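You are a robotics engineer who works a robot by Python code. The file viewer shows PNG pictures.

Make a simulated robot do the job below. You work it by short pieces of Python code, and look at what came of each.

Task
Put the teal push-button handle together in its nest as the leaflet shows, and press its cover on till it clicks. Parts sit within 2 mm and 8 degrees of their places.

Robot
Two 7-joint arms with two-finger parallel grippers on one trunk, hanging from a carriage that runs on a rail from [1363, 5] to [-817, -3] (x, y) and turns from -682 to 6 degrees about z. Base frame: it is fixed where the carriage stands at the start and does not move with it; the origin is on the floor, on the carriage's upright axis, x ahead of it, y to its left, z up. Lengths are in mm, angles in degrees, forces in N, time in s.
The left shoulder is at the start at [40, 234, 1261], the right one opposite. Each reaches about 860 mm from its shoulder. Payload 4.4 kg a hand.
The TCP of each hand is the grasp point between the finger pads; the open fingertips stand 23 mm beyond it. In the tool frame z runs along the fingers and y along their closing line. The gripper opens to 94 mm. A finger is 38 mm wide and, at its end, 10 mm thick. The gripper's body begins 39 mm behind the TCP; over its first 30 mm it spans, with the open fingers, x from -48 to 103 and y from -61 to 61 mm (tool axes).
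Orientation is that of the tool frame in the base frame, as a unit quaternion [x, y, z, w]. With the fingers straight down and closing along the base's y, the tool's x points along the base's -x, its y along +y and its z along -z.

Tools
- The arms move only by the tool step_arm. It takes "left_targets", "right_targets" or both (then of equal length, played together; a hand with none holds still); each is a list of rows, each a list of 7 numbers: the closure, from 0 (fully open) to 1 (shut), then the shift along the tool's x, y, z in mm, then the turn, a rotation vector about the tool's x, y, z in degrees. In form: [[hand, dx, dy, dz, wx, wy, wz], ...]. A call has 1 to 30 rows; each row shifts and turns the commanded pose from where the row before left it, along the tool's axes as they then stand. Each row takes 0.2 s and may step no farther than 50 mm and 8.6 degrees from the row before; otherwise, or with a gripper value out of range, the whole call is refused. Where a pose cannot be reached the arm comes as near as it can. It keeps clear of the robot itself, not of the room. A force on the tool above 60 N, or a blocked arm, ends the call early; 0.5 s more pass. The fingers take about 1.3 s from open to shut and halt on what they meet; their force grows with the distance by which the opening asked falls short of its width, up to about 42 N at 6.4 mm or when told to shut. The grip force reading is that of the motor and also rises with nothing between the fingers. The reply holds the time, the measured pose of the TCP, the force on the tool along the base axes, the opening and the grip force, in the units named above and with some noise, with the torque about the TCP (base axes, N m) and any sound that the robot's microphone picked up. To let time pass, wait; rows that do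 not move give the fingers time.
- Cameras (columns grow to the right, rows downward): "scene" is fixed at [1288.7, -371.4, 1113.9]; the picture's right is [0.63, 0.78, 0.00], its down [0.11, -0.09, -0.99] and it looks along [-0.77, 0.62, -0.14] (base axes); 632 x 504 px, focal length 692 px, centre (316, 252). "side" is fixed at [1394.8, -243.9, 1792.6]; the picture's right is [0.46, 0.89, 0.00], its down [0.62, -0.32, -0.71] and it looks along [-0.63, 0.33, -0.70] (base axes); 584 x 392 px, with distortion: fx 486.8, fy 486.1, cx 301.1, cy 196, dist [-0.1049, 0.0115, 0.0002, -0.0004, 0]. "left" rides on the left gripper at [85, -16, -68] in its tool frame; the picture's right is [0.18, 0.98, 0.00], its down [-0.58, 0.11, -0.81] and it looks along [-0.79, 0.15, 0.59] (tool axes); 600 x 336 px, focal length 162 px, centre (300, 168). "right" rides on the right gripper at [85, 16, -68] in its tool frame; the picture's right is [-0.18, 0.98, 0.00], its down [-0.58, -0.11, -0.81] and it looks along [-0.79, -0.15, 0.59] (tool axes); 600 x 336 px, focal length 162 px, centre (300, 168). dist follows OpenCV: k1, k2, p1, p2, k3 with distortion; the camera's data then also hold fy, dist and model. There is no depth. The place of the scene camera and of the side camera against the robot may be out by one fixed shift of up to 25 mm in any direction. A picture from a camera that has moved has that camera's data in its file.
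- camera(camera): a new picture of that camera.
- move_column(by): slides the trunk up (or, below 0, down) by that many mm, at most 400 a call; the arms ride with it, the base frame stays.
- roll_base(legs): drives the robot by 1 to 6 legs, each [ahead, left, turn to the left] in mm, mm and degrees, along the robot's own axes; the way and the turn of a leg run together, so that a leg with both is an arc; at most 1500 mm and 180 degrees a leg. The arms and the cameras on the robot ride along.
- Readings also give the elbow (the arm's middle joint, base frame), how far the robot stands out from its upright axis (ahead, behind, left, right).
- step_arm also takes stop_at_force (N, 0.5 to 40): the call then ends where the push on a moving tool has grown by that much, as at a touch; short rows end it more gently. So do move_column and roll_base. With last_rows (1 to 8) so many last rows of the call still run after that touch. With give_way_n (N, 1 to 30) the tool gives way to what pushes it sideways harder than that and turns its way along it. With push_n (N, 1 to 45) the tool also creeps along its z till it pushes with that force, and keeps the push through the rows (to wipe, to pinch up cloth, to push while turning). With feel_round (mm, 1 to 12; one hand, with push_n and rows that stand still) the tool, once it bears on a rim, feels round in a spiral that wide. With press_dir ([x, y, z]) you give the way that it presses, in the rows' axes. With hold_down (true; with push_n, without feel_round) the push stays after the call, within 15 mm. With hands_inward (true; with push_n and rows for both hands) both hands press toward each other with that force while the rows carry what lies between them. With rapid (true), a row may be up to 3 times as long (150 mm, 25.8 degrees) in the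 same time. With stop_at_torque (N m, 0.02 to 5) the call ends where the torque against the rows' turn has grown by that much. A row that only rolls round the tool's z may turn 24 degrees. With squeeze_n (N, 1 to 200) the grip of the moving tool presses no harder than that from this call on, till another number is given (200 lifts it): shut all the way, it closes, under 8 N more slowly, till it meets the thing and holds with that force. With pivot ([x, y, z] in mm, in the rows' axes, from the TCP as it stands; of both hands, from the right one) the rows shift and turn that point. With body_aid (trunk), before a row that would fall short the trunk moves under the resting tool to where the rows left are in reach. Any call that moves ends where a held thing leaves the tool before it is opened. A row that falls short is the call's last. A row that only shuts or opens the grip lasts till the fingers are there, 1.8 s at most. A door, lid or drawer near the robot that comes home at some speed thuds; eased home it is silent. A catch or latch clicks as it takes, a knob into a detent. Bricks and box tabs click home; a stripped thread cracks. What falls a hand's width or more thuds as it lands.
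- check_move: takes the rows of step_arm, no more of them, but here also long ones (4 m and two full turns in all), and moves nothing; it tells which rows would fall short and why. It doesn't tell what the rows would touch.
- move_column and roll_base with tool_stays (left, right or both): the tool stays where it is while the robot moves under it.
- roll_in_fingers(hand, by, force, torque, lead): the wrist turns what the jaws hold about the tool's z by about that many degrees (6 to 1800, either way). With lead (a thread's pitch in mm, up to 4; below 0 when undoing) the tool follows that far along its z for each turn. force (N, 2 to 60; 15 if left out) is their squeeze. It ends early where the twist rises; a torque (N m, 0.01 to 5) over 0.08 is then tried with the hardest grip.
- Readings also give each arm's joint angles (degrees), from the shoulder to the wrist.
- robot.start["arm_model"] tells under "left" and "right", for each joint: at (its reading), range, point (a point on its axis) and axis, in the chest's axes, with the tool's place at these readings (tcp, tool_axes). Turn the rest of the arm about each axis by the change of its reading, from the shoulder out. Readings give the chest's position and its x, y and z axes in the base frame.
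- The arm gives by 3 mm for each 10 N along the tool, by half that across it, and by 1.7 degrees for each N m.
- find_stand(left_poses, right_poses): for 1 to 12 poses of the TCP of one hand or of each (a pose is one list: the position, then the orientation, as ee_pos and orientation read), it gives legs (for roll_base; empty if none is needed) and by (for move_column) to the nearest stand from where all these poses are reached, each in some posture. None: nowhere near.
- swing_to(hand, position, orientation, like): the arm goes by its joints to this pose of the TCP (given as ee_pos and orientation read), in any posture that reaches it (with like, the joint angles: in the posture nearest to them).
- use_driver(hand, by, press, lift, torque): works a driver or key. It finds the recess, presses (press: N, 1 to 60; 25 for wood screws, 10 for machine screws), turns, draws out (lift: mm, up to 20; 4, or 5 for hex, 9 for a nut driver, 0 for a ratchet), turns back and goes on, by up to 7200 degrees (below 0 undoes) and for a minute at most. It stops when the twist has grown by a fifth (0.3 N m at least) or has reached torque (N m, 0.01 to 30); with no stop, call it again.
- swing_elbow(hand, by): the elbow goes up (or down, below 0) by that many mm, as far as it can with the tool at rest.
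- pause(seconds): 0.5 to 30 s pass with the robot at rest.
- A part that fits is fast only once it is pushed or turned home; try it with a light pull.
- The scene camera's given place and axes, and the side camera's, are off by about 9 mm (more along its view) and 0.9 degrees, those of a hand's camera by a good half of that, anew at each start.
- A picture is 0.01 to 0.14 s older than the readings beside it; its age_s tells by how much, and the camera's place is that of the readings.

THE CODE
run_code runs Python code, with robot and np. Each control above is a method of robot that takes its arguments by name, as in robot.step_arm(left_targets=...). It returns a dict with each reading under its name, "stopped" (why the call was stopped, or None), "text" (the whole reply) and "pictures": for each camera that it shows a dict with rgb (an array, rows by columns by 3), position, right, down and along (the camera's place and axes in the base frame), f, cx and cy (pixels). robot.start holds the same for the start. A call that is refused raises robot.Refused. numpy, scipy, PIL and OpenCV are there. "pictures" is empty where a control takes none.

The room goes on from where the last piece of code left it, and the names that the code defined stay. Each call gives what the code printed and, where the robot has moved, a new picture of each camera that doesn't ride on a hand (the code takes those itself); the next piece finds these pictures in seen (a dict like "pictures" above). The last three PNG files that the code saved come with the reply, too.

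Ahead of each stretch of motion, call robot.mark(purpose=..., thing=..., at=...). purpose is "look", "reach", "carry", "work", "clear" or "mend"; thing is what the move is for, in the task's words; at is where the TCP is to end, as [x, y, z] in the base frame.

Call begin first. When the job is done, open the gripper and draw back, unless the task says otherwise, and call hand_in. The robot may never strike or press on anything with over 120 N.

Request:
begin()

```text
The code runs in /workdir/runs/start0.
clock: 0.0
left_ee_pos: [489.5, 347.2, 1088.7]
left_orientation: [0.0, 1.0, 0.0, 0.0]
left_wrist_force: [-0.3, -0.2, 1.1]
left_moment: [-0.01, -0.02, 0.0]
left_grip_width: 93.9
left_grip_force: 0.2
left_joint angles: [49.6, 52.1, -35.9, 108.1, 72.0, -115.2, 40.5]
left_elbow: [241.6, 519.6, 1121.6]
right_ee_pos: [510.7, -92.2, 1101.1]
right_orientation: [0.0, 1.0, 0.0, 0.0]
right_wrist_force: [-0.1, 0.2, 0.2]
right_moment: [-0.01, 0.0, 0.03]
right_grip_width: 94.0
right_grip_force: 0.1
right_joint angles: [66.3, 23.3, -57.6, 102.0, 71.5, -115.2, 68.3]
right_elbow: [371.6, -357.0, 1135.5]
trunk travel left (down, up): [-398.0, 372.0]
robot x, y, heading: [-0.1, -1.5, 0.2]
stands out: [560.0, 94.0, 603.0, 435.0]
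chest position: [-1.1, -0.2, 1261.1]
chest axes: [[1.0, 0.0, 0.0], [0.0, 1.0, 0.0], [0.0, 0.0, 1.0]]
at 0 s; pictures: scene, side
```

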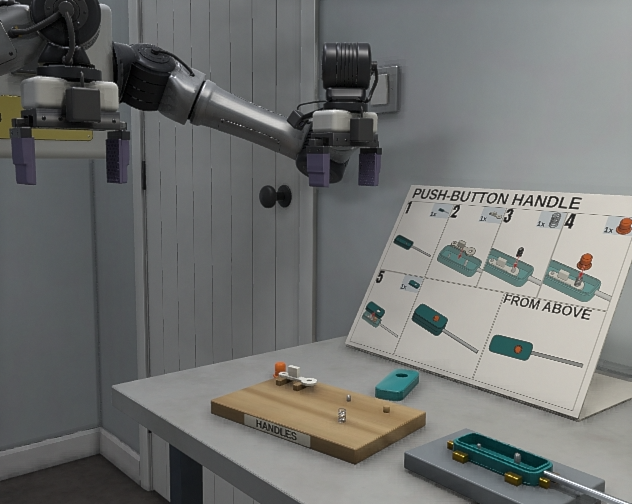

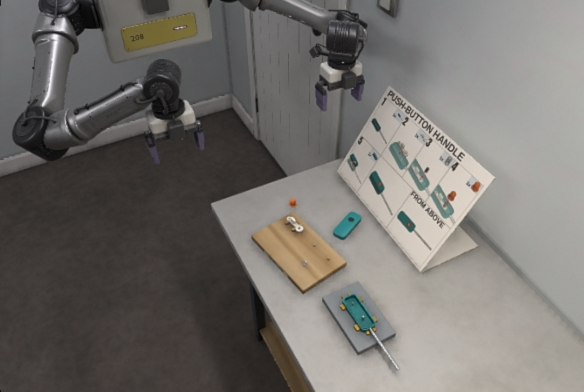

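```python
from PIL import Image
import cv2
print(robot.start.keys())
print(robot.start['arm_model'])
P={}
for c in ['scene','side','left','right']:
    r=robot.camera(camera=c)
    p=r['pictures'][c]; P[c]=p
    print(c,{k:v for k,v in p.items() if k!='rgb'})
    Image.fromarray(p['rgb']).save(f'{c}0.png')
def crop(p,box,s,name):
    im=Image.fromarray(p['rgb'] if isinstance(p,dict) else p).crop(box)
    im=im.resize((int(im.width*s),int(im.height*s)),Image.LANCZOS); im.save(name); 
crop(P['scene'],(335,175,632,425),4.5,'a.png')
crop(P['left'],(0,0,600,336),2,'b.png')
crop(P['right'],(0,0,600,336),2,'c.png')
```

```text
dict_keys(['stopped', 'text', 'clock', 'left_ee_pos', 'left_orientation', 'left_wrist_force', 'left_moment', 'left_grip_width', 'left_grip_force', 'left_joint angles', 'left_elbow', 'right_ee_pos', 'right_orientation', 'right_wrist_force', 'right_moment', 'right_grip_width', 'right_grip_force', 'right_joint angles', 'right_elbow', 'trunk travel left (down, up)', 'robot x, y, heading', 'stands out', 'chest position', 'chest axes', 'pictures', 'arm_model'])
{'left': {'at': [49.59, 52.1, -35.88, 108.1, 71.98, -115.17, 40.48], 'range': [[-66.0, 170.0], [-23.0, 147.0], [-147.0, 147.0], [2.0, 144.0], [-164.0, 164.0], [-115.0, 115.0], [-172.0, 172.0]], 'point': [[40.0, 161.4, 0.0], [40.0, 234.4, 0.0], [92.6, 323.0, -44.7], [242.6, 518.6, -139.2], [336.8, 477.3, -103.7], [489.2, 347.3, -9.6], [489.2, 347.3, -64.6]], 'axis': [[0.0, -1.0, 0.0], [0.6483, 0.0, 0.7614], [-0.4678, -0.789, 0.3983], [0.1068, -0.4977, -0.8607], [-0.6886, 0.5874, -0.4251], [-0.649, -0.7608, 0.0], [0.0001, 0.0, 1.0]], 'slides': [False, False, False, False, False, False, False], 'tcp': [489.2, 347.3, -171.6], 'tool_axes': [[-1.0, -0.0002, 0.0001], [-0.0002, 1.0, 0.0], [-0.0001, 0.0, -1.0]]},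 'right': {'at': [66.33, 23.28, -57.62, 101.96, 71.48, -115.16, 68.26], 'range': [[-66.0, 170.0], [-23.0, 147.0], [-147.0, 147.0], [2.0, 144.0], [-164.0, 164.0], [-115.0, 115.0], [-172.0, 172.0]], 'point': [[40.0, -161.4, 0.0], [40.0, -234.3, 0.0], [134.5, -278.7, -41.4], [371.3, -358.1, -127.0], [435.4, -277.6, -91.7], [509.5, -91.5, 2.4], [509.6, -91.5, -52.6]], 'axis': [[0.0, -1.0, 0.0], [-0.4015, 0.0, -0.9158], [0.8413, -0.3952, -0.3689], [0.1453, -0.4919, 0.8584], [0.3351, 0.8408, 0.4251], [0.9289, -0.3705, 0.0005], [0.0004, -0.0003, -1.0]], 'slides': [False, False, False, False, False, False, False], 'tcp': [509.6, -91.5, -159.6], 'tool_axes': [[-1.0, 0.0001, -0.0004], [0.0001, 1.0, -0.0003], [0.0004, -0.0003, -1.0]]}}
scene {'position': array([1288.7, -371.4, 1113.9]), 'right': array([0.6261, 0.7797, 0.    ]), 'down': array([ 0.11  , -0.0884, -0.99  ]), 'along': array([-0.7719,  0.6199, -0.1411]), 'f': 692.4, 'cx': 316.0, 'cy': 252.0, 'age_s': 0.039}
side {'position': array([1394.8, -243.9, 1792.6]), 'right': array([0.4622, 0.8868, 0.    ]), 'down': array([ 0.6215, -0.324 , -0.7133]), 'along': array([-0.6325,  0.3297, -0.7008]), 'f': 486.8, 'cx': 301.1, 'cy': 196.0, 'fy': 486.1, 'dist': array([-0.1049,  0.0115,  0.0002, -0.0004,  0.    ]), 'model': 'radial', 'age_s': 0.018}
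left {'position': array([ 404.3,  331.1, 1158.1]), 'right': array([-1.844e-01,  9.829e-01,  6.000e-04]), 'down': array([0.582 , 0.1087, 0.8059]), 'along': array([ 0.792 ,  0.1488, -0.5921]), 'f': 161.7, 'cx': 300.0, 'cy': 168.0, 'age_s': 0.035}
right {'position': array([ 424.8,  -75. , 1168.7]), 'right': array([0.1841, 0.9829, 0.0012]), 'down': array([ 0.5822, -0.11  ,  0.8057]), 'along': array([ 0.792 , -0.1476, -0.5924]), 'f': 161.7, 'cx': 300.0, 'cy': 168.0, 'age_s': 0.023}
at 0 s; pictures: a.png, b.png, c.png
```

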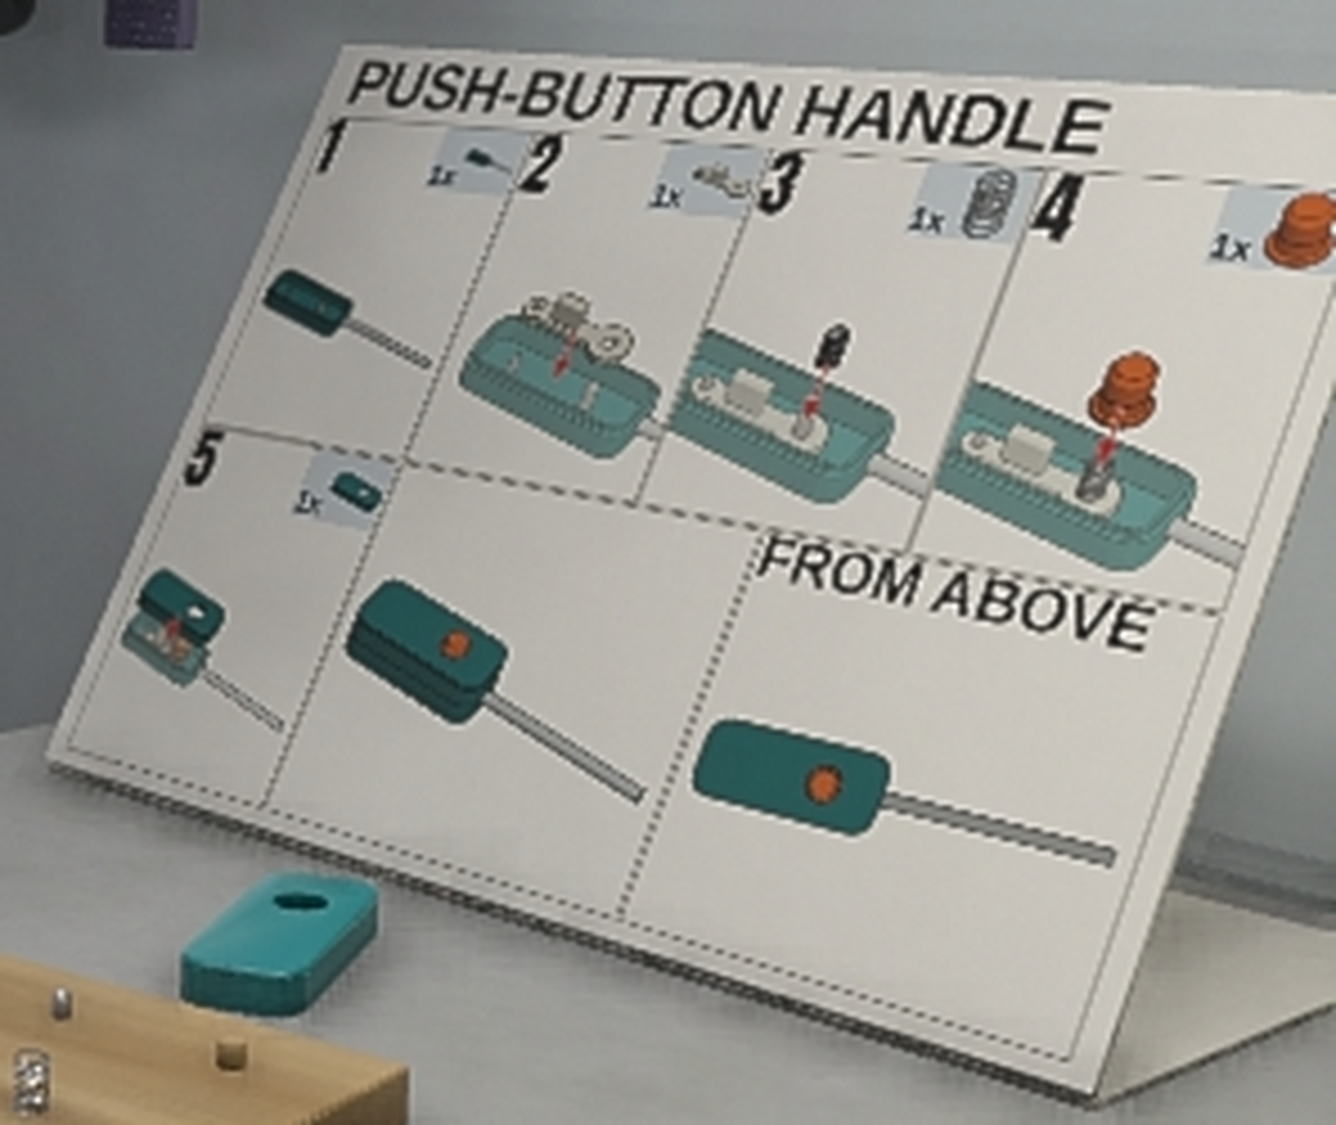

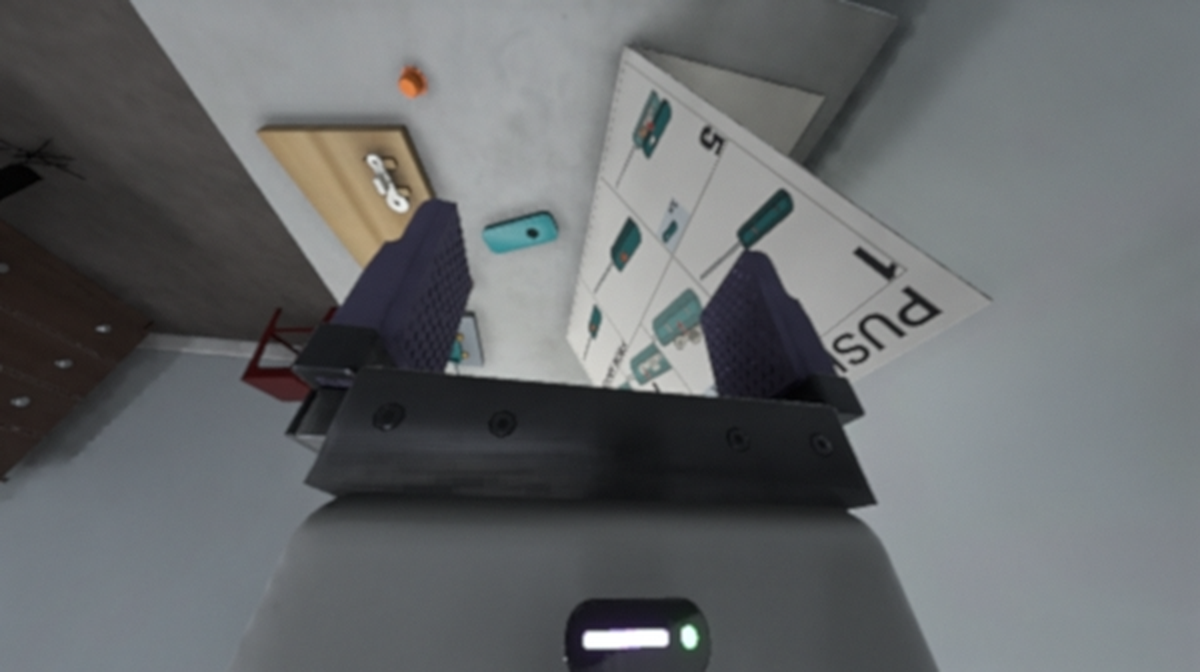

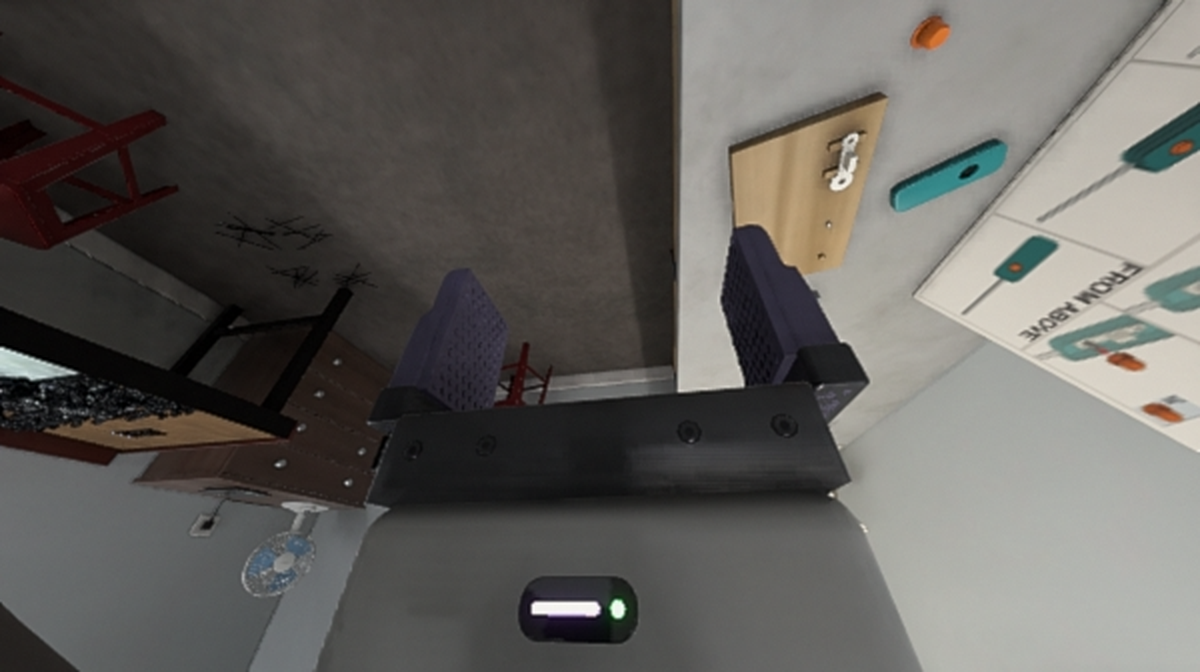

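```python
def avg(c,n=8):
    ps=[robot.camera(camera=c)['pictures'][c] for i in range(n)]
    p=dict(ps[0]); p['rgb']=np.mean([q['rgb'].astype(float) for q in ps],0).round().astype(np.uint8)
    for k in ['position','right','down','along']:
        p[k]=np.mean([q[k] for q in ps],0)
    return p
for c in P: P[c]=avg(c)
crop(P['scene'],(200,345,440,475),6,'a.png')
crop(P['scene'],(395,410,632,504),6,'b.png')
crop(P['side'],(240,180,420,380),6,'c.png')
```

```text
at 0 s; pictures: a.png, b.png, c.png
```

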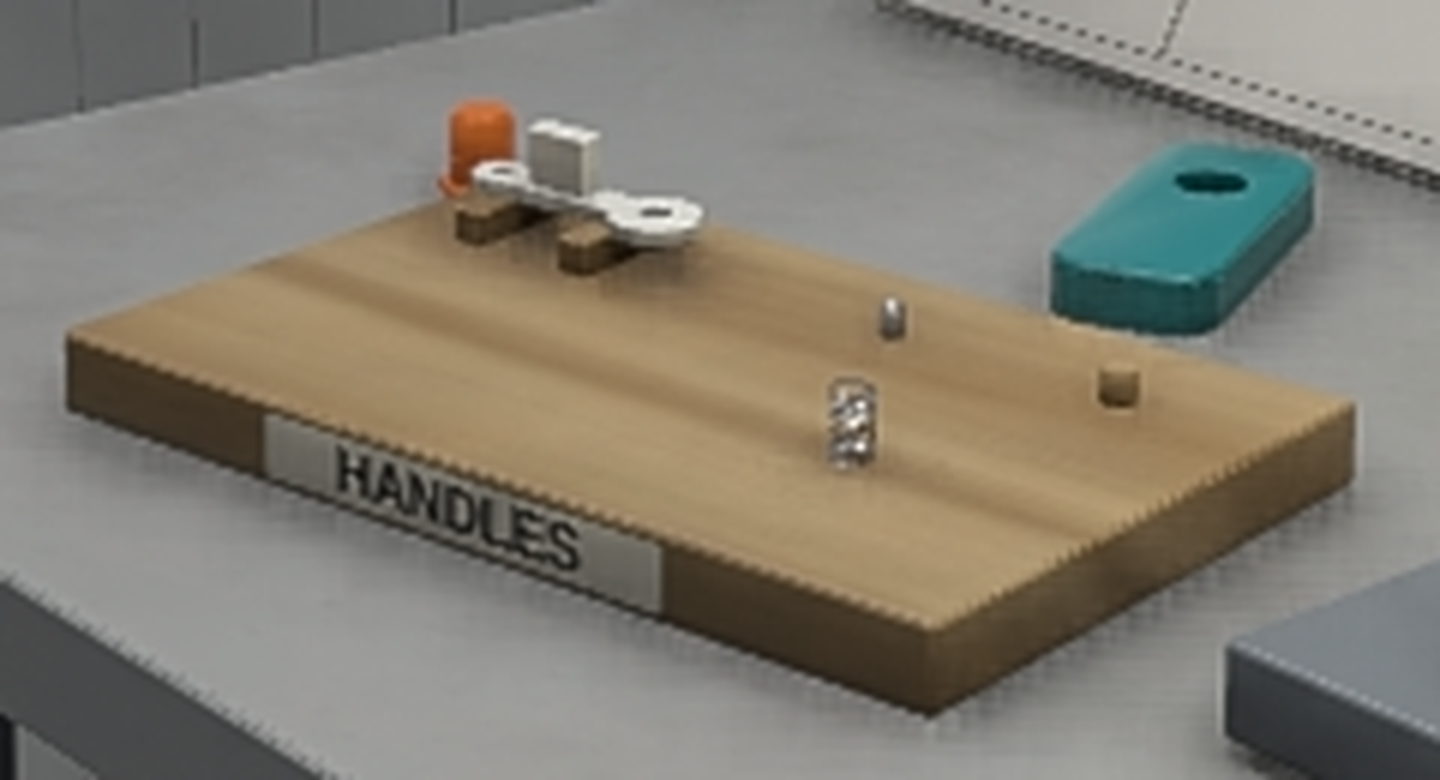

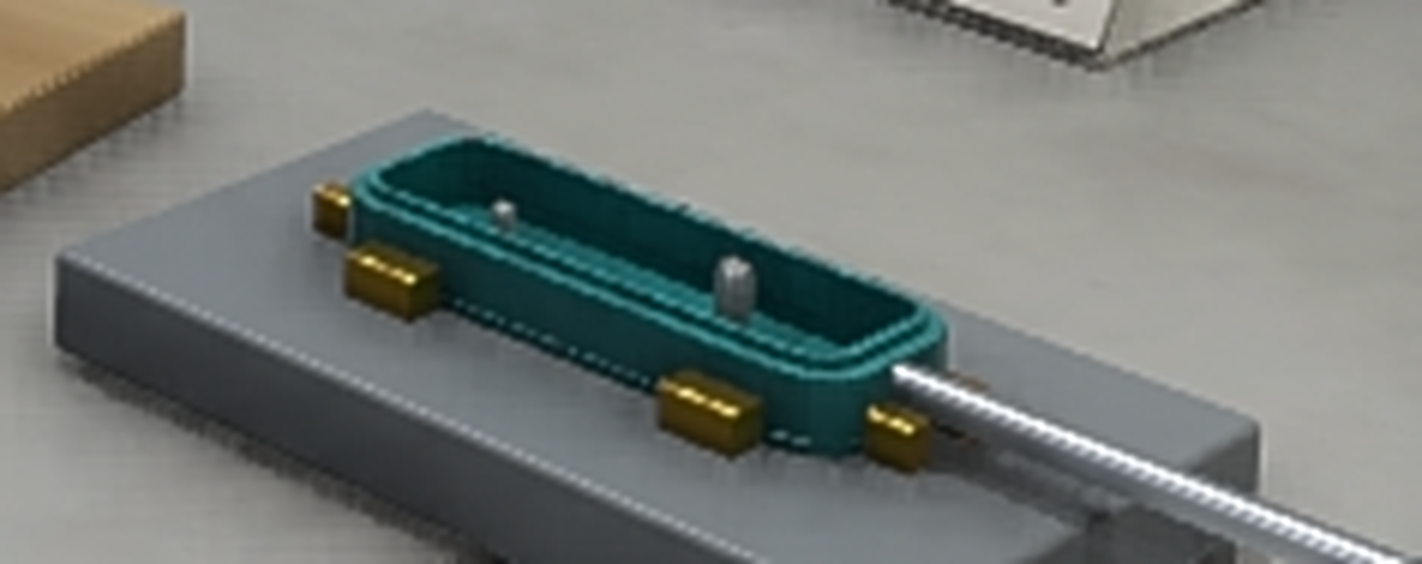

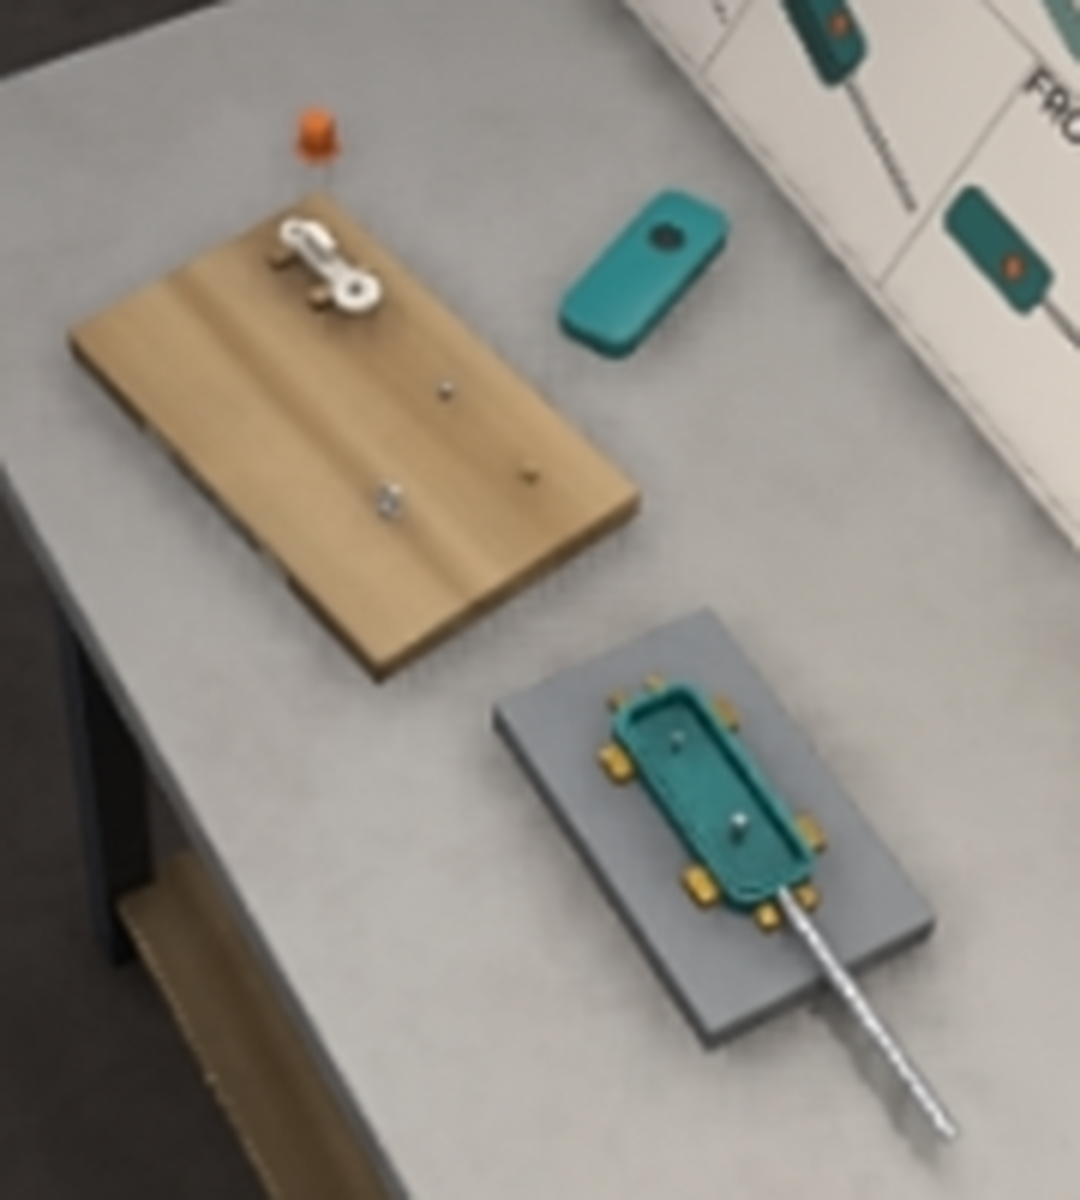

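```python
crop(P['scene'],(425,198,632,312),7,'a.png')
crop(P['left'],(120,15,300,195),6,'b.png')
crop(P['right'],(350,0,530,160),6,'c.png')
```

```text
at 0 s; pictures: a.png, b.png, c.png
```

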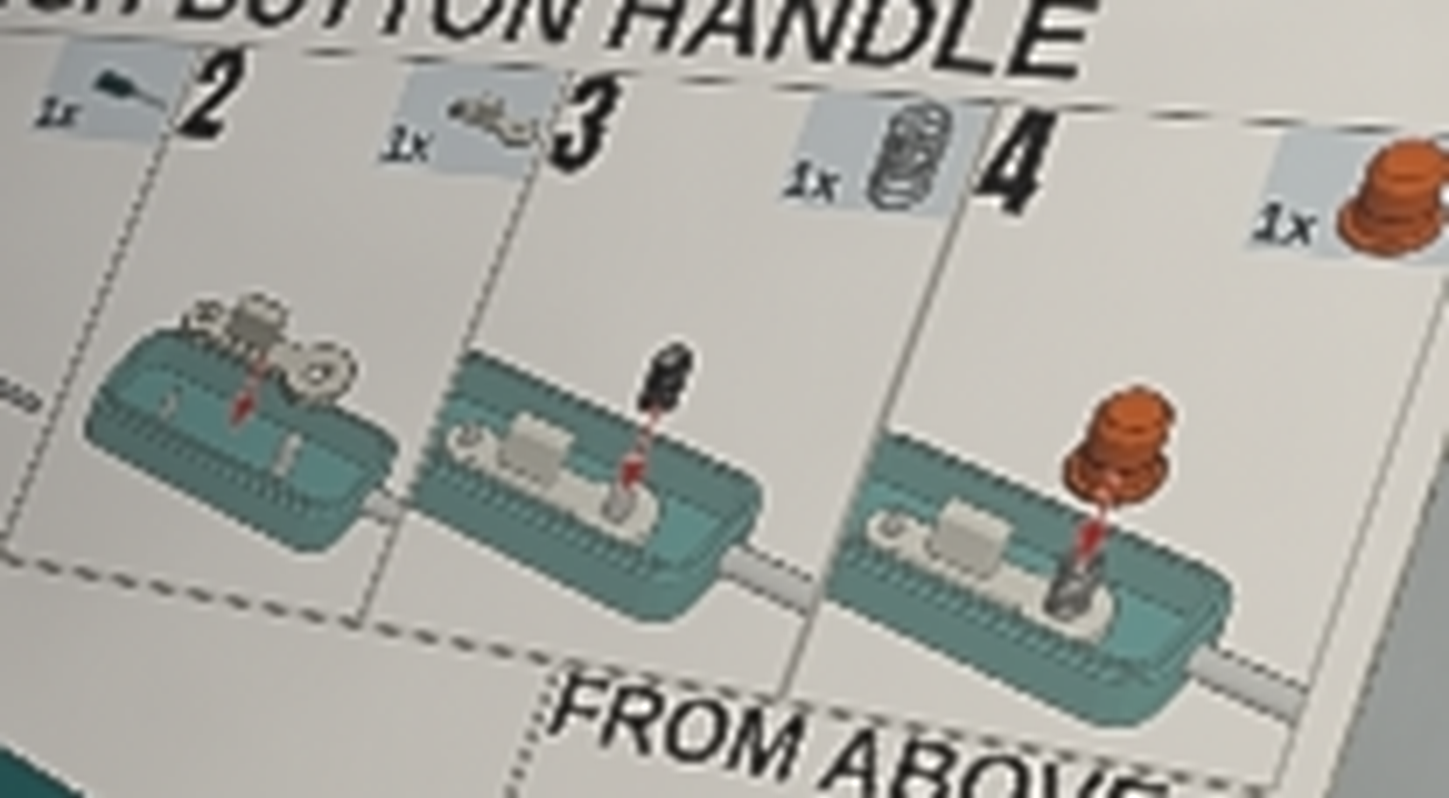

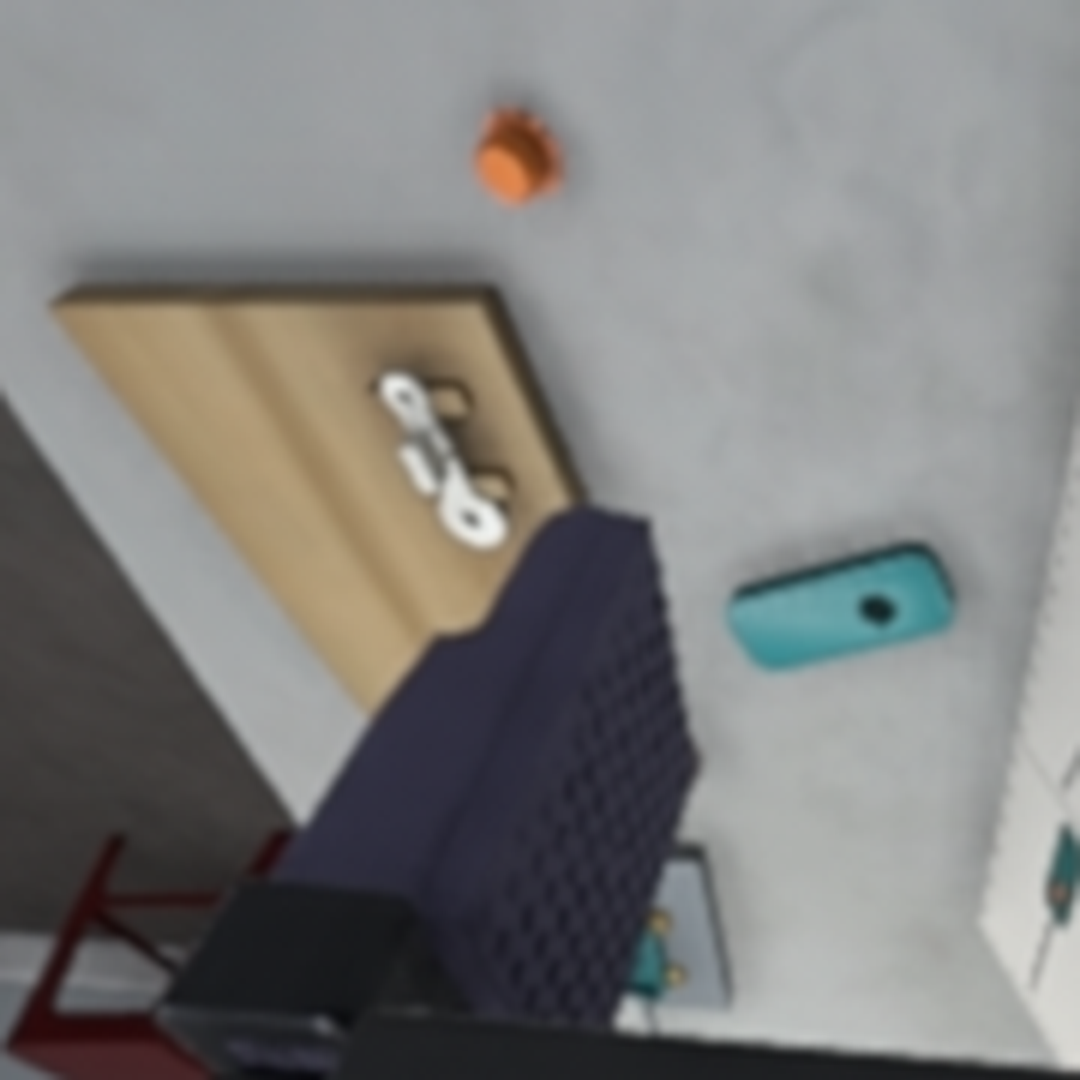

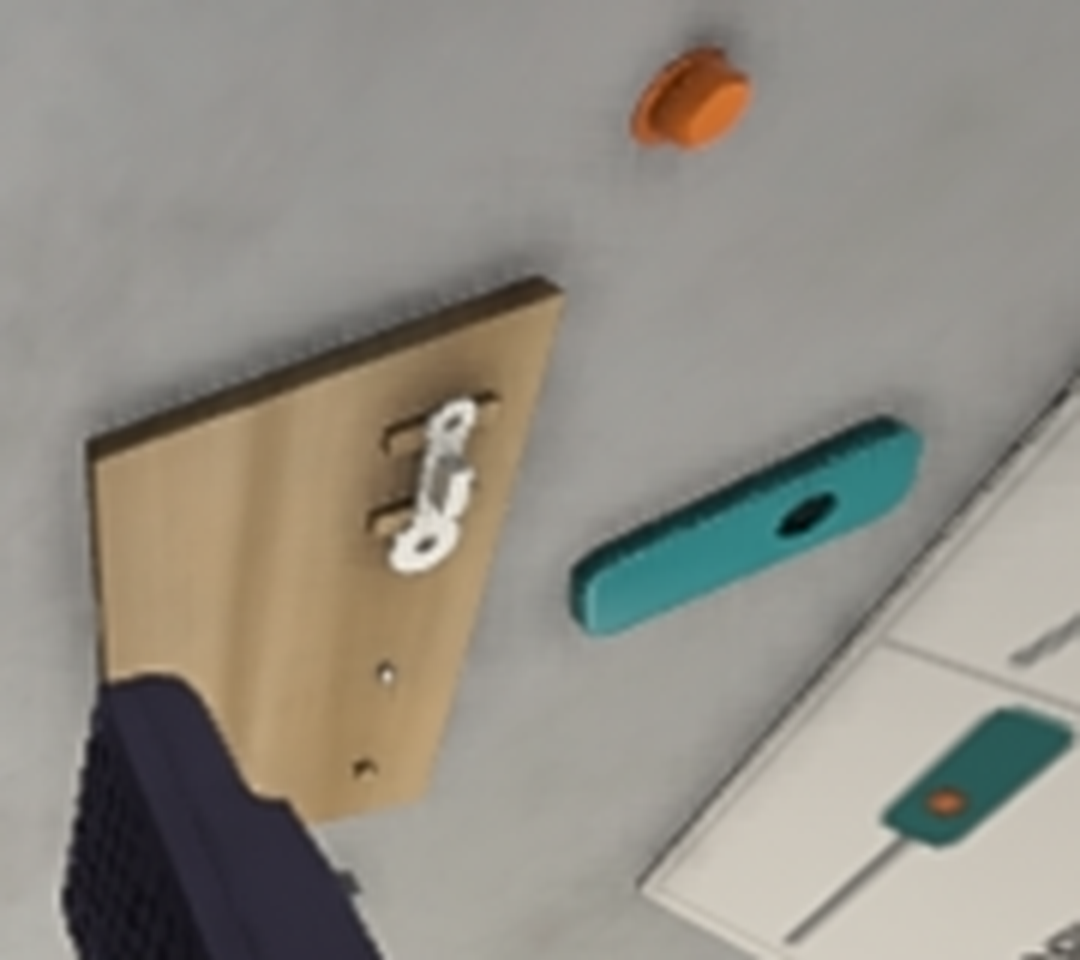

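```python
from scipy.spatial.transform import Rotation as Rot
from scipy.optimize import least_squares
np.set_printoptions(precision=2,suppress=True,linewidth=150)
def camR(p):
    M=np.array([p['right'],p['down'],p['along']]).T
    U,_,Vt=np.linalg.svd(M); return U@Vt
def proj(p,X,d=None):
    R=camR(p); c=np.array(p['position'],float)
    if d is not None:
        c=c+R@d[:3]; R=R@Rot.from_rotvec(np.radians(d[3:6])).as_matrix()
    q=(np.atleast_2d(X)-c)@R
    x=q[:,0]/q[:,2]; y=q[:,1]/q[:,2]
    if 'dist' in p:
        k1,k2,p1,p2,k3=p['dist']; r2=x*x+y*y; g=1+k1*r2+k2*r2**2+k3*r2**3
        x,y=x*g+2*p1*x*y+p2*(r2+2*x*x), y*g+p1*(r2+2*y*y)+2*p2*x*y
    return np.c_[p['cx']+p['f']*x,p['cy']+p.get('fy',p['f'])*y].squeeze()
def ray(p,uv,d=None):
    R=camR(p); c=np.array(p['position'],float)
    if d is not None:
        c=c+R@d[:3]; R=R@Rot.from_rotvec(np.radians(d[3:6])).as_matrix()
    x=(uv[0]-p['cx'])/p['f']; y=(uv[1]-p['cy'])/p.get('fy',p['f'])
    if 'dist' in p:
        x,y=cv2.undistortPoints(np.array([[[x,y]]],float),np.eye(3),np.array(p['dist'],float))[0,0]
    v=R@np.array([x,y,1]); return c,v/np.linalg.norm(v)
def onz(p,uv,z,d=None):
    c,v=ray(p,uv,d); return c+v*(z-c[2])/v[2]
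def C(o,s,dct): return {k:(o[0]+v[0]/s,o[1]+v[1]/s) for k,v in dct.items()}
O={}
O['scene']={**C((200,345),6,dict(A=(68,335),B=(932,630),C=(1355,403),btn=(482,110),ls=(503,171),lb=(657,212),pin=(893,300),peg=(1119,372),spr=(853,385),cov=(1211,181))),
 **C((395,410),6,dict(N1=(57,258),N2=(428,110),N3=(1259,424),ps=(503,204),pb=(735,260)))}
O['side']=C((240,180),6,dict(A=(68,337),B=(379,664),C=(640,493),D=(318,190),btn=(317,122),lb=(356,289),pin=(446,386),peg=(531,470),spr=(390,488),cov=(667,237),N1=(493,710),N2=(707,607),N3=(935,920),ps=(677,737),pb=(739,820)))
O['left']=C((120,15),6,dict(A=(52,303),D=(482,303),btn=(505,172),ls=(404,399),lb=(471,519),cov=(877,610)))
O['right']=C((350,0),6,dict(A=(95,463),D=(565,293),C=(425,800),btn=(714,112),ls=(452,422),lb=(427,544),pin=(388,678),peg=(367,770),cov=(808,514)))
names=sorted({k for o in O.values() for k in o})
def tri(rays):
    A=np.zeros((3,3));b=np.zeros(3)
    for c,v in rays:
        M=np.eye(3)-np.outer(v,v);A+=M;b+=M@c
    return np.linalg.solve(A,b)
X0=np.array([tri([ray(P[c],O[c][n]) for c in O if n in O[c]]) for n in names])
cams=list(O)
def res(x):
    D=x[:24].reshape(4,6); sh=x[24:27]; X=dict(zip(names,x[27:].reshape(-1,3))); r=[]
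    for i,c in enumerate(cams):
        for n,uv in O[c].items():
            r+=list((proj(P[c],X[n]-(sh if i<2 else 0),D[i])-uv)/0.4)
        r+=list(D[i]/(np.array([5,5,8,.55,.55,.55]) if i<2 else np.array([3,3,4,.35,.35,.35])))
    r+=list(sh/12)
    r+=[(X[k][2]-X['A'][2])/0.3 for k in 'BCD']+[(X[k][2]-X['N1'][2])/0.3 for k in ['N2','N3']]+[(X['ls'][2]-X['lb'][2])/.5]
    return np.array(r)
s=least_squares(res,np.r_[np.zeros(27),X0.ravel()])
print(s.cost); print(s.x[:24].reshape(4,6),s.x[24:27])
cov=np.linalg.inv(s.jac.T@s.jac); sd=np.sqrt(np.diag(cov))[27:].reshape(-1,3)
X=dict(zip(names,s.x[27:].reshape(-1,3)))
for i,n in enumerate(names): print(n,X[n],sd[i],X0[i])
print(np.linalg.norm(X['ls']-X['lb']),np.linalg.norm((X['ps']-X['pb'])[:2]))
```

```text
13.945354883600235
[[ -2.52  -0.51 -13.61   0.23   0.81  -0.24]
 [  3.68  -0.79  11.02  -0.12   0.15  -0.16]
 [ -0.34   0.61   4.23   0.     0.17  -0.34]
 [ -0.47  -0.45  -5.15   0.28   0.09  -0.09]] [ 5.52 -1.56 -6.89]
A [602.18  33.13 815.2 ] [3.25 2.62 4.06] [596.65  28.73 822.15]
B [815.38  73.24 815.19] [4.3  2.86 4.06] [806.39  67.21 822.89]
C [789.94 208.5  815.25] [4.17 2.88 4.06] [783.61 198.67 825.72]
D [575.64 168.44 815.26] [3.13 2.56 4.06] [571.38 164.34 823.17]
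N1 [856.13 101.87 818.05] [4.63 3.   4.11] [847.27  95.34 825.93]
N2 [854.07 201.17 818.  ] [4.65 3.17 4.11] [841.64 196.81 822.61]
N3 [1011.75  200.98  818.06] [5.51 3.48 4.11] [1000.7   195.38  824.22]
btn [536.48 186.12 817.11] [3.02 2.57 4.12] [531.85 180.4  824.26]
cov [670.18 294.88 812.16] [3.61 2.97 4.2 ] [663.8  288.01 819.62]
lb [646.34 150.33 828.48] [3.42 2.57 4.01] [640.27 144.79 835.7 ]
ls [603.75 141.83 828.47] [3.22 2.53 4.01] [600.27 135.89 833.76]
pb [951.36 152.1  836.95] [5.22 3.35 4.07] [941.03 146.19 843.59]
peg [761.69 171.97 821.51] [4.03 2.76 4.05] [755.42 162.92 831.04]
pin [708.42 161.26 823.73] [3.74 2.67 4.04] [702.94 151.91 834.11]
ps [906.61 153.39 830.63] [4.96 3.24 4.08] [896.15 147.65 837.03]
spr [750.46 112.83 829.8 ] [4.18 2.91 4.07] [739.32 107.72 835.51]
43.430693865926024 44.76701961863283
at 0 s; pictures: none, as the robot has not moved
```

```python
D0=dict(zip(cams,s.x[:24].reshape(4,6))); sh0=s.x[24:27]
def r0(c,uv):
    a,v=ray(P[c],uv,D0[c]); return (a+(sh0 if c in('scene','side') else 0),v)
def z0(c,uv,z):
    a,v=r0(c,uv); return a+v*(z-a[2])/v[2]
print('TL',tri([r0('scene',(411.3,185)),r0('side',(390,86)),r0('left',(495.5,149))]))
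print('BL',tri([r0('scene',(346,345)),r0('side',(337,171)),r0('left',(313,23))]))
print('BR',tri([r0('scene',(578,418)),r0('side',(420,271)),r0('right',(457,147.5))]))
print('TR',z0('side',(495,178),1050))
for uv in [(211,205),(340,158),(584,345),(500,268)]: print('table',z0('side',uv,800))
# cover corners on top
for uv in [(730,600),(925,550),(955,620),(770,672)]: print('cov',z0('left',(120+uv[0]/6,15+uv[1]/6),812))
def quat(yaw): return (Rot.from_euler('z',yaw,degrees=True)*Rot.from_quat([0,1,0,0])).as_quat()
poses=[[620,145,850,*quat(11)],[925,152,850,*quat(0)],[750,113,845,*quat(0)],[536,186,830,*quat(0)],[677,277,826,*quat(113)],[950,152,900,*quat(0)]]
poses=[[float(v) for v in p] for p in poses]
print(robot.find_stand(right_poses=poses)['text'])
print(robot.find_stand(left_poses=poses)['text'])
crop(P['scene'],(0,60,150,200),6,'a.png')
crop(P['scene'],(280,30,420,200),6,'b.png')
crop(P['side'],(0,0,584,392),2,'c.png')
```

```text
TL [ 476.93  517.26 1060.21]
BL [475.83 366.45 801.99]
BR [892.51 361.84 802.47]
TR [ 890.54  521.77 1050.  ]
table [432.42 -18.79 800.  ]
table [422.65 409.05 800.  ]
table [1239.61  571.78  800.  ]
table [979.47 551.8  800.  ]
cov [677.41 234.98 812.  ]
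cov [638.67 312.89 812.  ]
cov [669.39 327.43 812.  ]
cov [712.88 248.91 812.  ]
legs: [[446.4, 1.7, 0.0], [0.0, 0.0, 15.0]]
by: -100.0
legs: [[371.4, 1.4, 0.0]]
by: 0.0
at 0 s; pictures: scene, side, a.png, b.png, c.png
```

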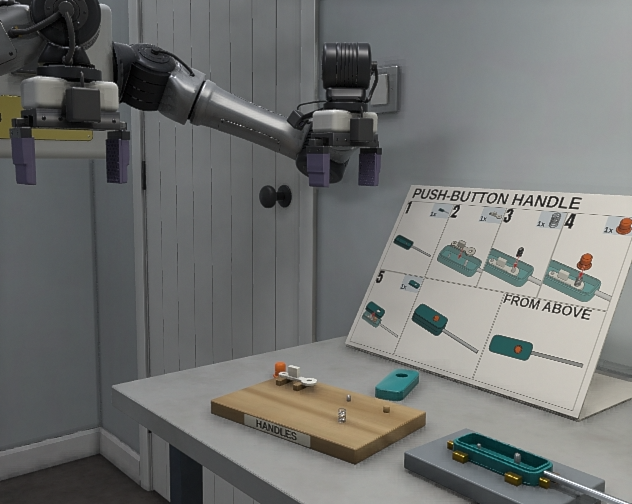

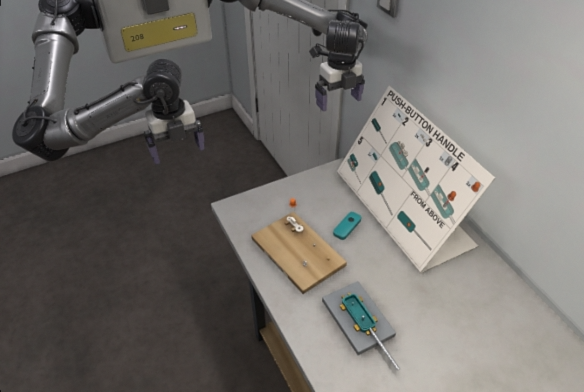

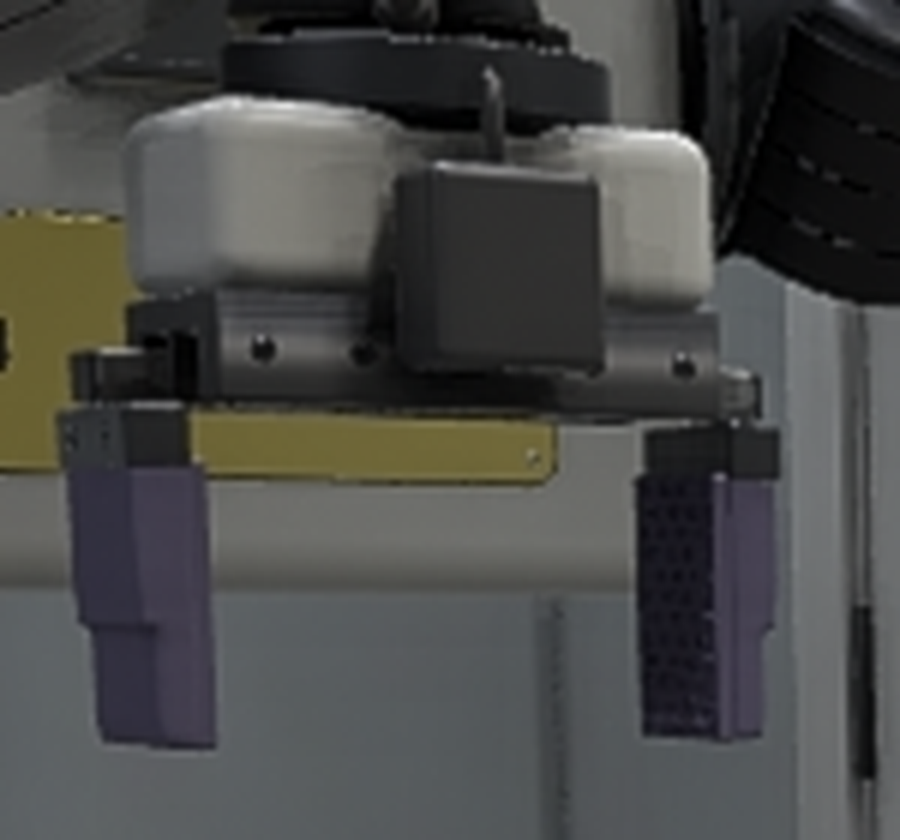

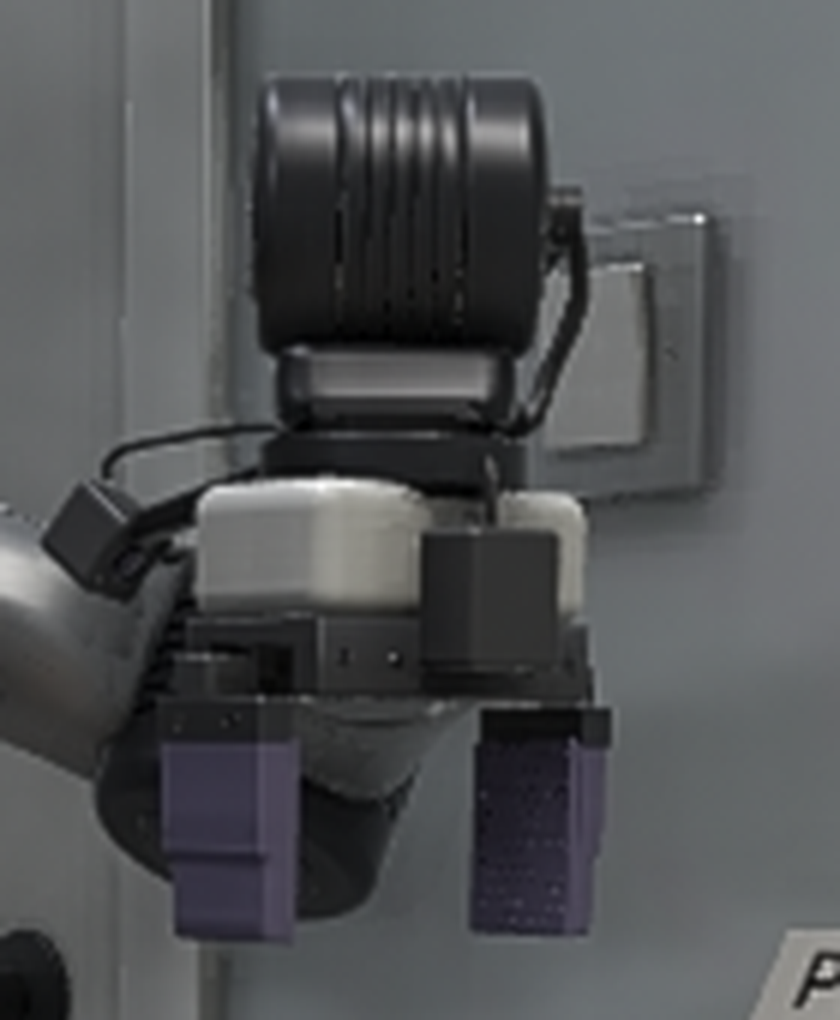

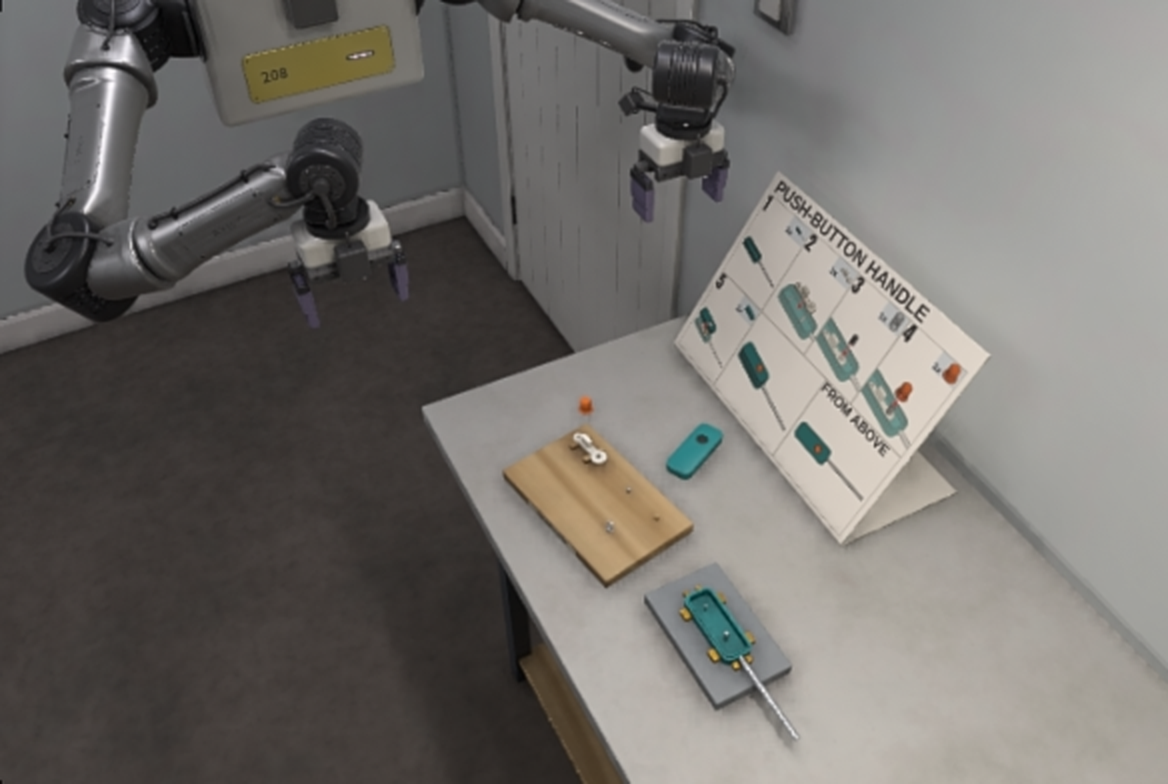

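```python
r=robot.camera(camera='left'); print(r.keys()); print(r['text'])
print('door foot',z0('side',(258,139),0), 'leaflet foot',z0('side',(477,245),800))
print('switch',tri([r0('scene',(398,112)),r0('side',(395,16))]))
ps=np.array([np.r_[(q:=robot.camera(camera='left')['pictures']['left'])['position'],q['along']*57.3] for i in range(10)]); print(ps.mean(0),ps.std(0))
R0=Rot.from_quat([0,1,0,0])
def Ryaw(y): return Rot.from_euler('z',y,degrees=True)*R0
def rowto(p0,Ra,p1,Rb,h):
    return [float(h),*map(float,Ra.inv().apply(np.array(p1,float)-p0)),*map(float,np.degrees((Ra.inv()*Rb).as_rotvec()))]
r=robot.check_move(left_targets=[rowto(np.array([489.5,347.2,1088.7]),R0,[620,145,920],Ryaw(11),0),[0,0,0,70,0,0,0]])
print(r)
```

```text
dict_keys(['stopped', 'text', 'taken', 'pictures'])
taken
door foot [-744.21  596.46    0.  ] leaflet foot [893.02 550.67 800.  ]
switch [ 351.09  607.17 1195.3 ]
[ 404.3   331.1  1158.1    45.38    8.53  -33.93] [0. 0. 0. 0. 0. 0.]
{'stopped': None, 'text': 'every row is in reach', 'every row is in reach': '', 'pictures': {}}
at 0 s; pictures: scene, side
```

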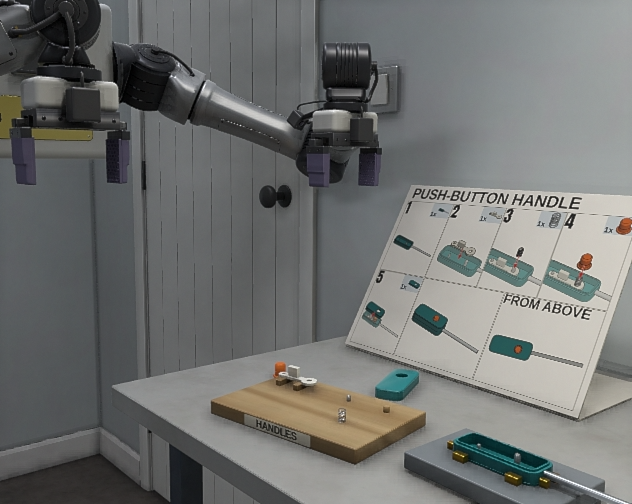

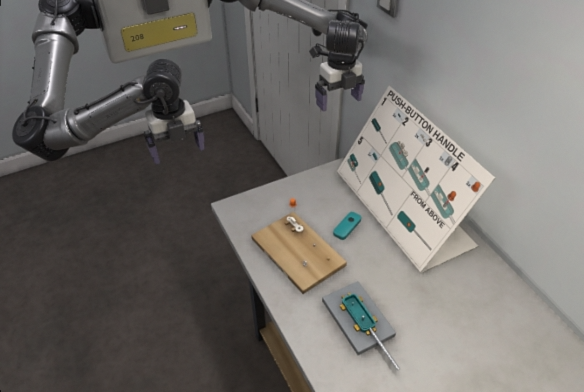

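```python
cmd={'p':np.array([489.2,347.3,1089.5]),'R':R0,'h':0.0}
LOG=[]
def hw(w): return float(np.clip(1-w/94.,0,1))
def show(r):
    for k in ['stopped','clock','left_ee_pos','left_orientation','left_wrist_force','left_moment','left_grip_width','left_grip_force','left_joint angles','left_elbow','robot x, y, heading','chest position']:
        if k in r: print(k,':',r[k],end=' | ')
    print('\ncmd',cmd['p'],(cmd['R']*R0.inv()).as_euler('xyz',degrees=True))
    for l in r['text'].split('\n'):
        if not l.startswith(('left_','right_','clock','trunk','robot x','stands','chest')): print('  >',l)
def plan(wps,yaw=None,w=None,vmax=32,R=None,n=None,hspan=(0,1),rspan=(0,1),blend=25):
    pts=[cmd['p']]+[np.array(q,float) for q in wps]
    # round the corners
    path=[pts[0]]
    for i in range(1,len(pts)-1):
        a,b,c=pts[i-1],pts[i],pts[i+1]
        la,lc=np.linalg.norm(b-a),np.linalg.norm(c-b)
        A=b+(a-b)*min(blend/la,.5); Cc=b+(c-b)*min(blend/lc,.5)
        path+=[(1-t)**2*A+2*t*(1-t)*b+t*t*Cc for t in np.linspace(0,1,9)]
    path.append(pts[-1]); path=np.array(path)
    S=np.r_[0,np.cumsum(np.linalg.norm(np.diff(path,axis=0),axis=1))]
    R1=R if R is not None else (cmd['R'] if yaw is None else Ryaw(yaw))
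    rv=(cmd['R'].inv()*R1).as_rotvec(); ang=np.degrees(np.linalg.norm(rv))
    h1=cmd['h'] if w is None else hw(w)
    if n is None: n=int(max(2,np.ceil(1.35*S[-1]/vmax),np.ceil(1.35*ang/8/(rspan[1]-rspan[0]))))
    rows=[];p=cmd['p'].copy();Rc=cmd['R']
    for i in range(1,n+1):
        t=i/n; u=0.4*t+0.6*(3*t*t-2*t**3)
        q=np.array([np.interp(u*S[-1],S,path[:,k]) for k in range(3)]) if S[-1]>1e-6 else path[-1]
        Rn=cmd['R']*Rot.from_rotvec(rv*np.clip((u-rspan[0])/(rspan[1]-rspan[0]),0,1))
        h=cmd['h']+(h1-cmd['h'])*np.clip((t-hspan[0])/(hspan[1]-hspan[0]),0,1)
        rows.append(rowto(p,Rc,q,Rn,h));p=q;Rc=Rn
    return rows,p,Rc,h1
def go(wps,yaw=None,w=None,vmax=32,R=None,n=None,hspan=(0,1),rspan=(0,1),blend=25,still=0,**kw):
    global last
    rows,p,Rc,h1=plan(wps,yaw,w,vmax,R,n,hspan,rspan,blend)
    rows+=[[h1,0,0,0,0,0,0]]*still
    ck=robot.check_move(left_targets=rows)['text']
    if 'every row is in reach' not in ck: print('NOT MOVED',ck); return None
    r=robot.step_arm(left_targets=rows,**kw); last=r
    cmd.update(p=p,R=Rc,h=h1)
    if r['stopped']: cmd['p']=np.array(r['left_ee_pos'],float)
    LOG.append((dict(cmd),{k:v for k,v in r.items() if k!='pictures'})); show(r); return r
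SH={}
def shot(name,n=8):
    SH[name]=dict(left=avg('left',n),scene=avg('scene',n),side=avg('side',4),cmd=dict(cmd),r={k:v for k,v in last.items() if k!='pictures'})
    p=SH[name]['left']; print(name,'cam',p['position'],'in cmd tool',cmd['R'].inv().apply(p['position']-cmd['p']),'\n',cmd['R'].inv().apply(camR(p).T).round(4).tolist())
    return SH[name]
robot.mark(purpose='reach',thing='white lever',at=[620,145,915])
r=go([[600,170,985],[620,145,915]],yaw=11,w=30,blend=60)
S1=shot('l1')
crop(S1['left'],(150,0,450,200),4.5,'a.png')
crop(S1['scene'],(220,240,400,420),6,'b.png')
```

```text
stopped : None | clock : 3.1 | left_ee_pos : [618.7, 145.4, 915.9] | left_orientation : [-0.094, 0.996, -0.001, -0.001] | left_wrist_force : [0.2, -0.4, 0.1] | left_moment : [-0.02, 0.01, -0.04] | left_grip_width : 30.1 | left_grip_force : 0.1 | left_joint angles : [59.3, 20.7, -65.0, 68.6, 59.0, -90.7, 52.2] | left_elbow : [357.0, 343.3, 1087.5] | robot x, y, heading : [-0.1, -1.5, 0.2] | chest position : [-1.1, -0.2, 1261.6] | 
cmd [620. 145. 915.] [ 0.  0. 11.]
  > left joints allow a turn about the tool's z of: [230.0, -160.0]
l1 cam [538.  113.5 984. ] in cmd tool [ 86.5  -15.27 -69.  ] 
 [[0.182, 0.9833, 0.0007], [-0.5838, 0.1086, -0.8046], [-0.7912, 0.1461, 0.5938]]
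at 3 s; pictures: scene, side, a.png, b.png
```

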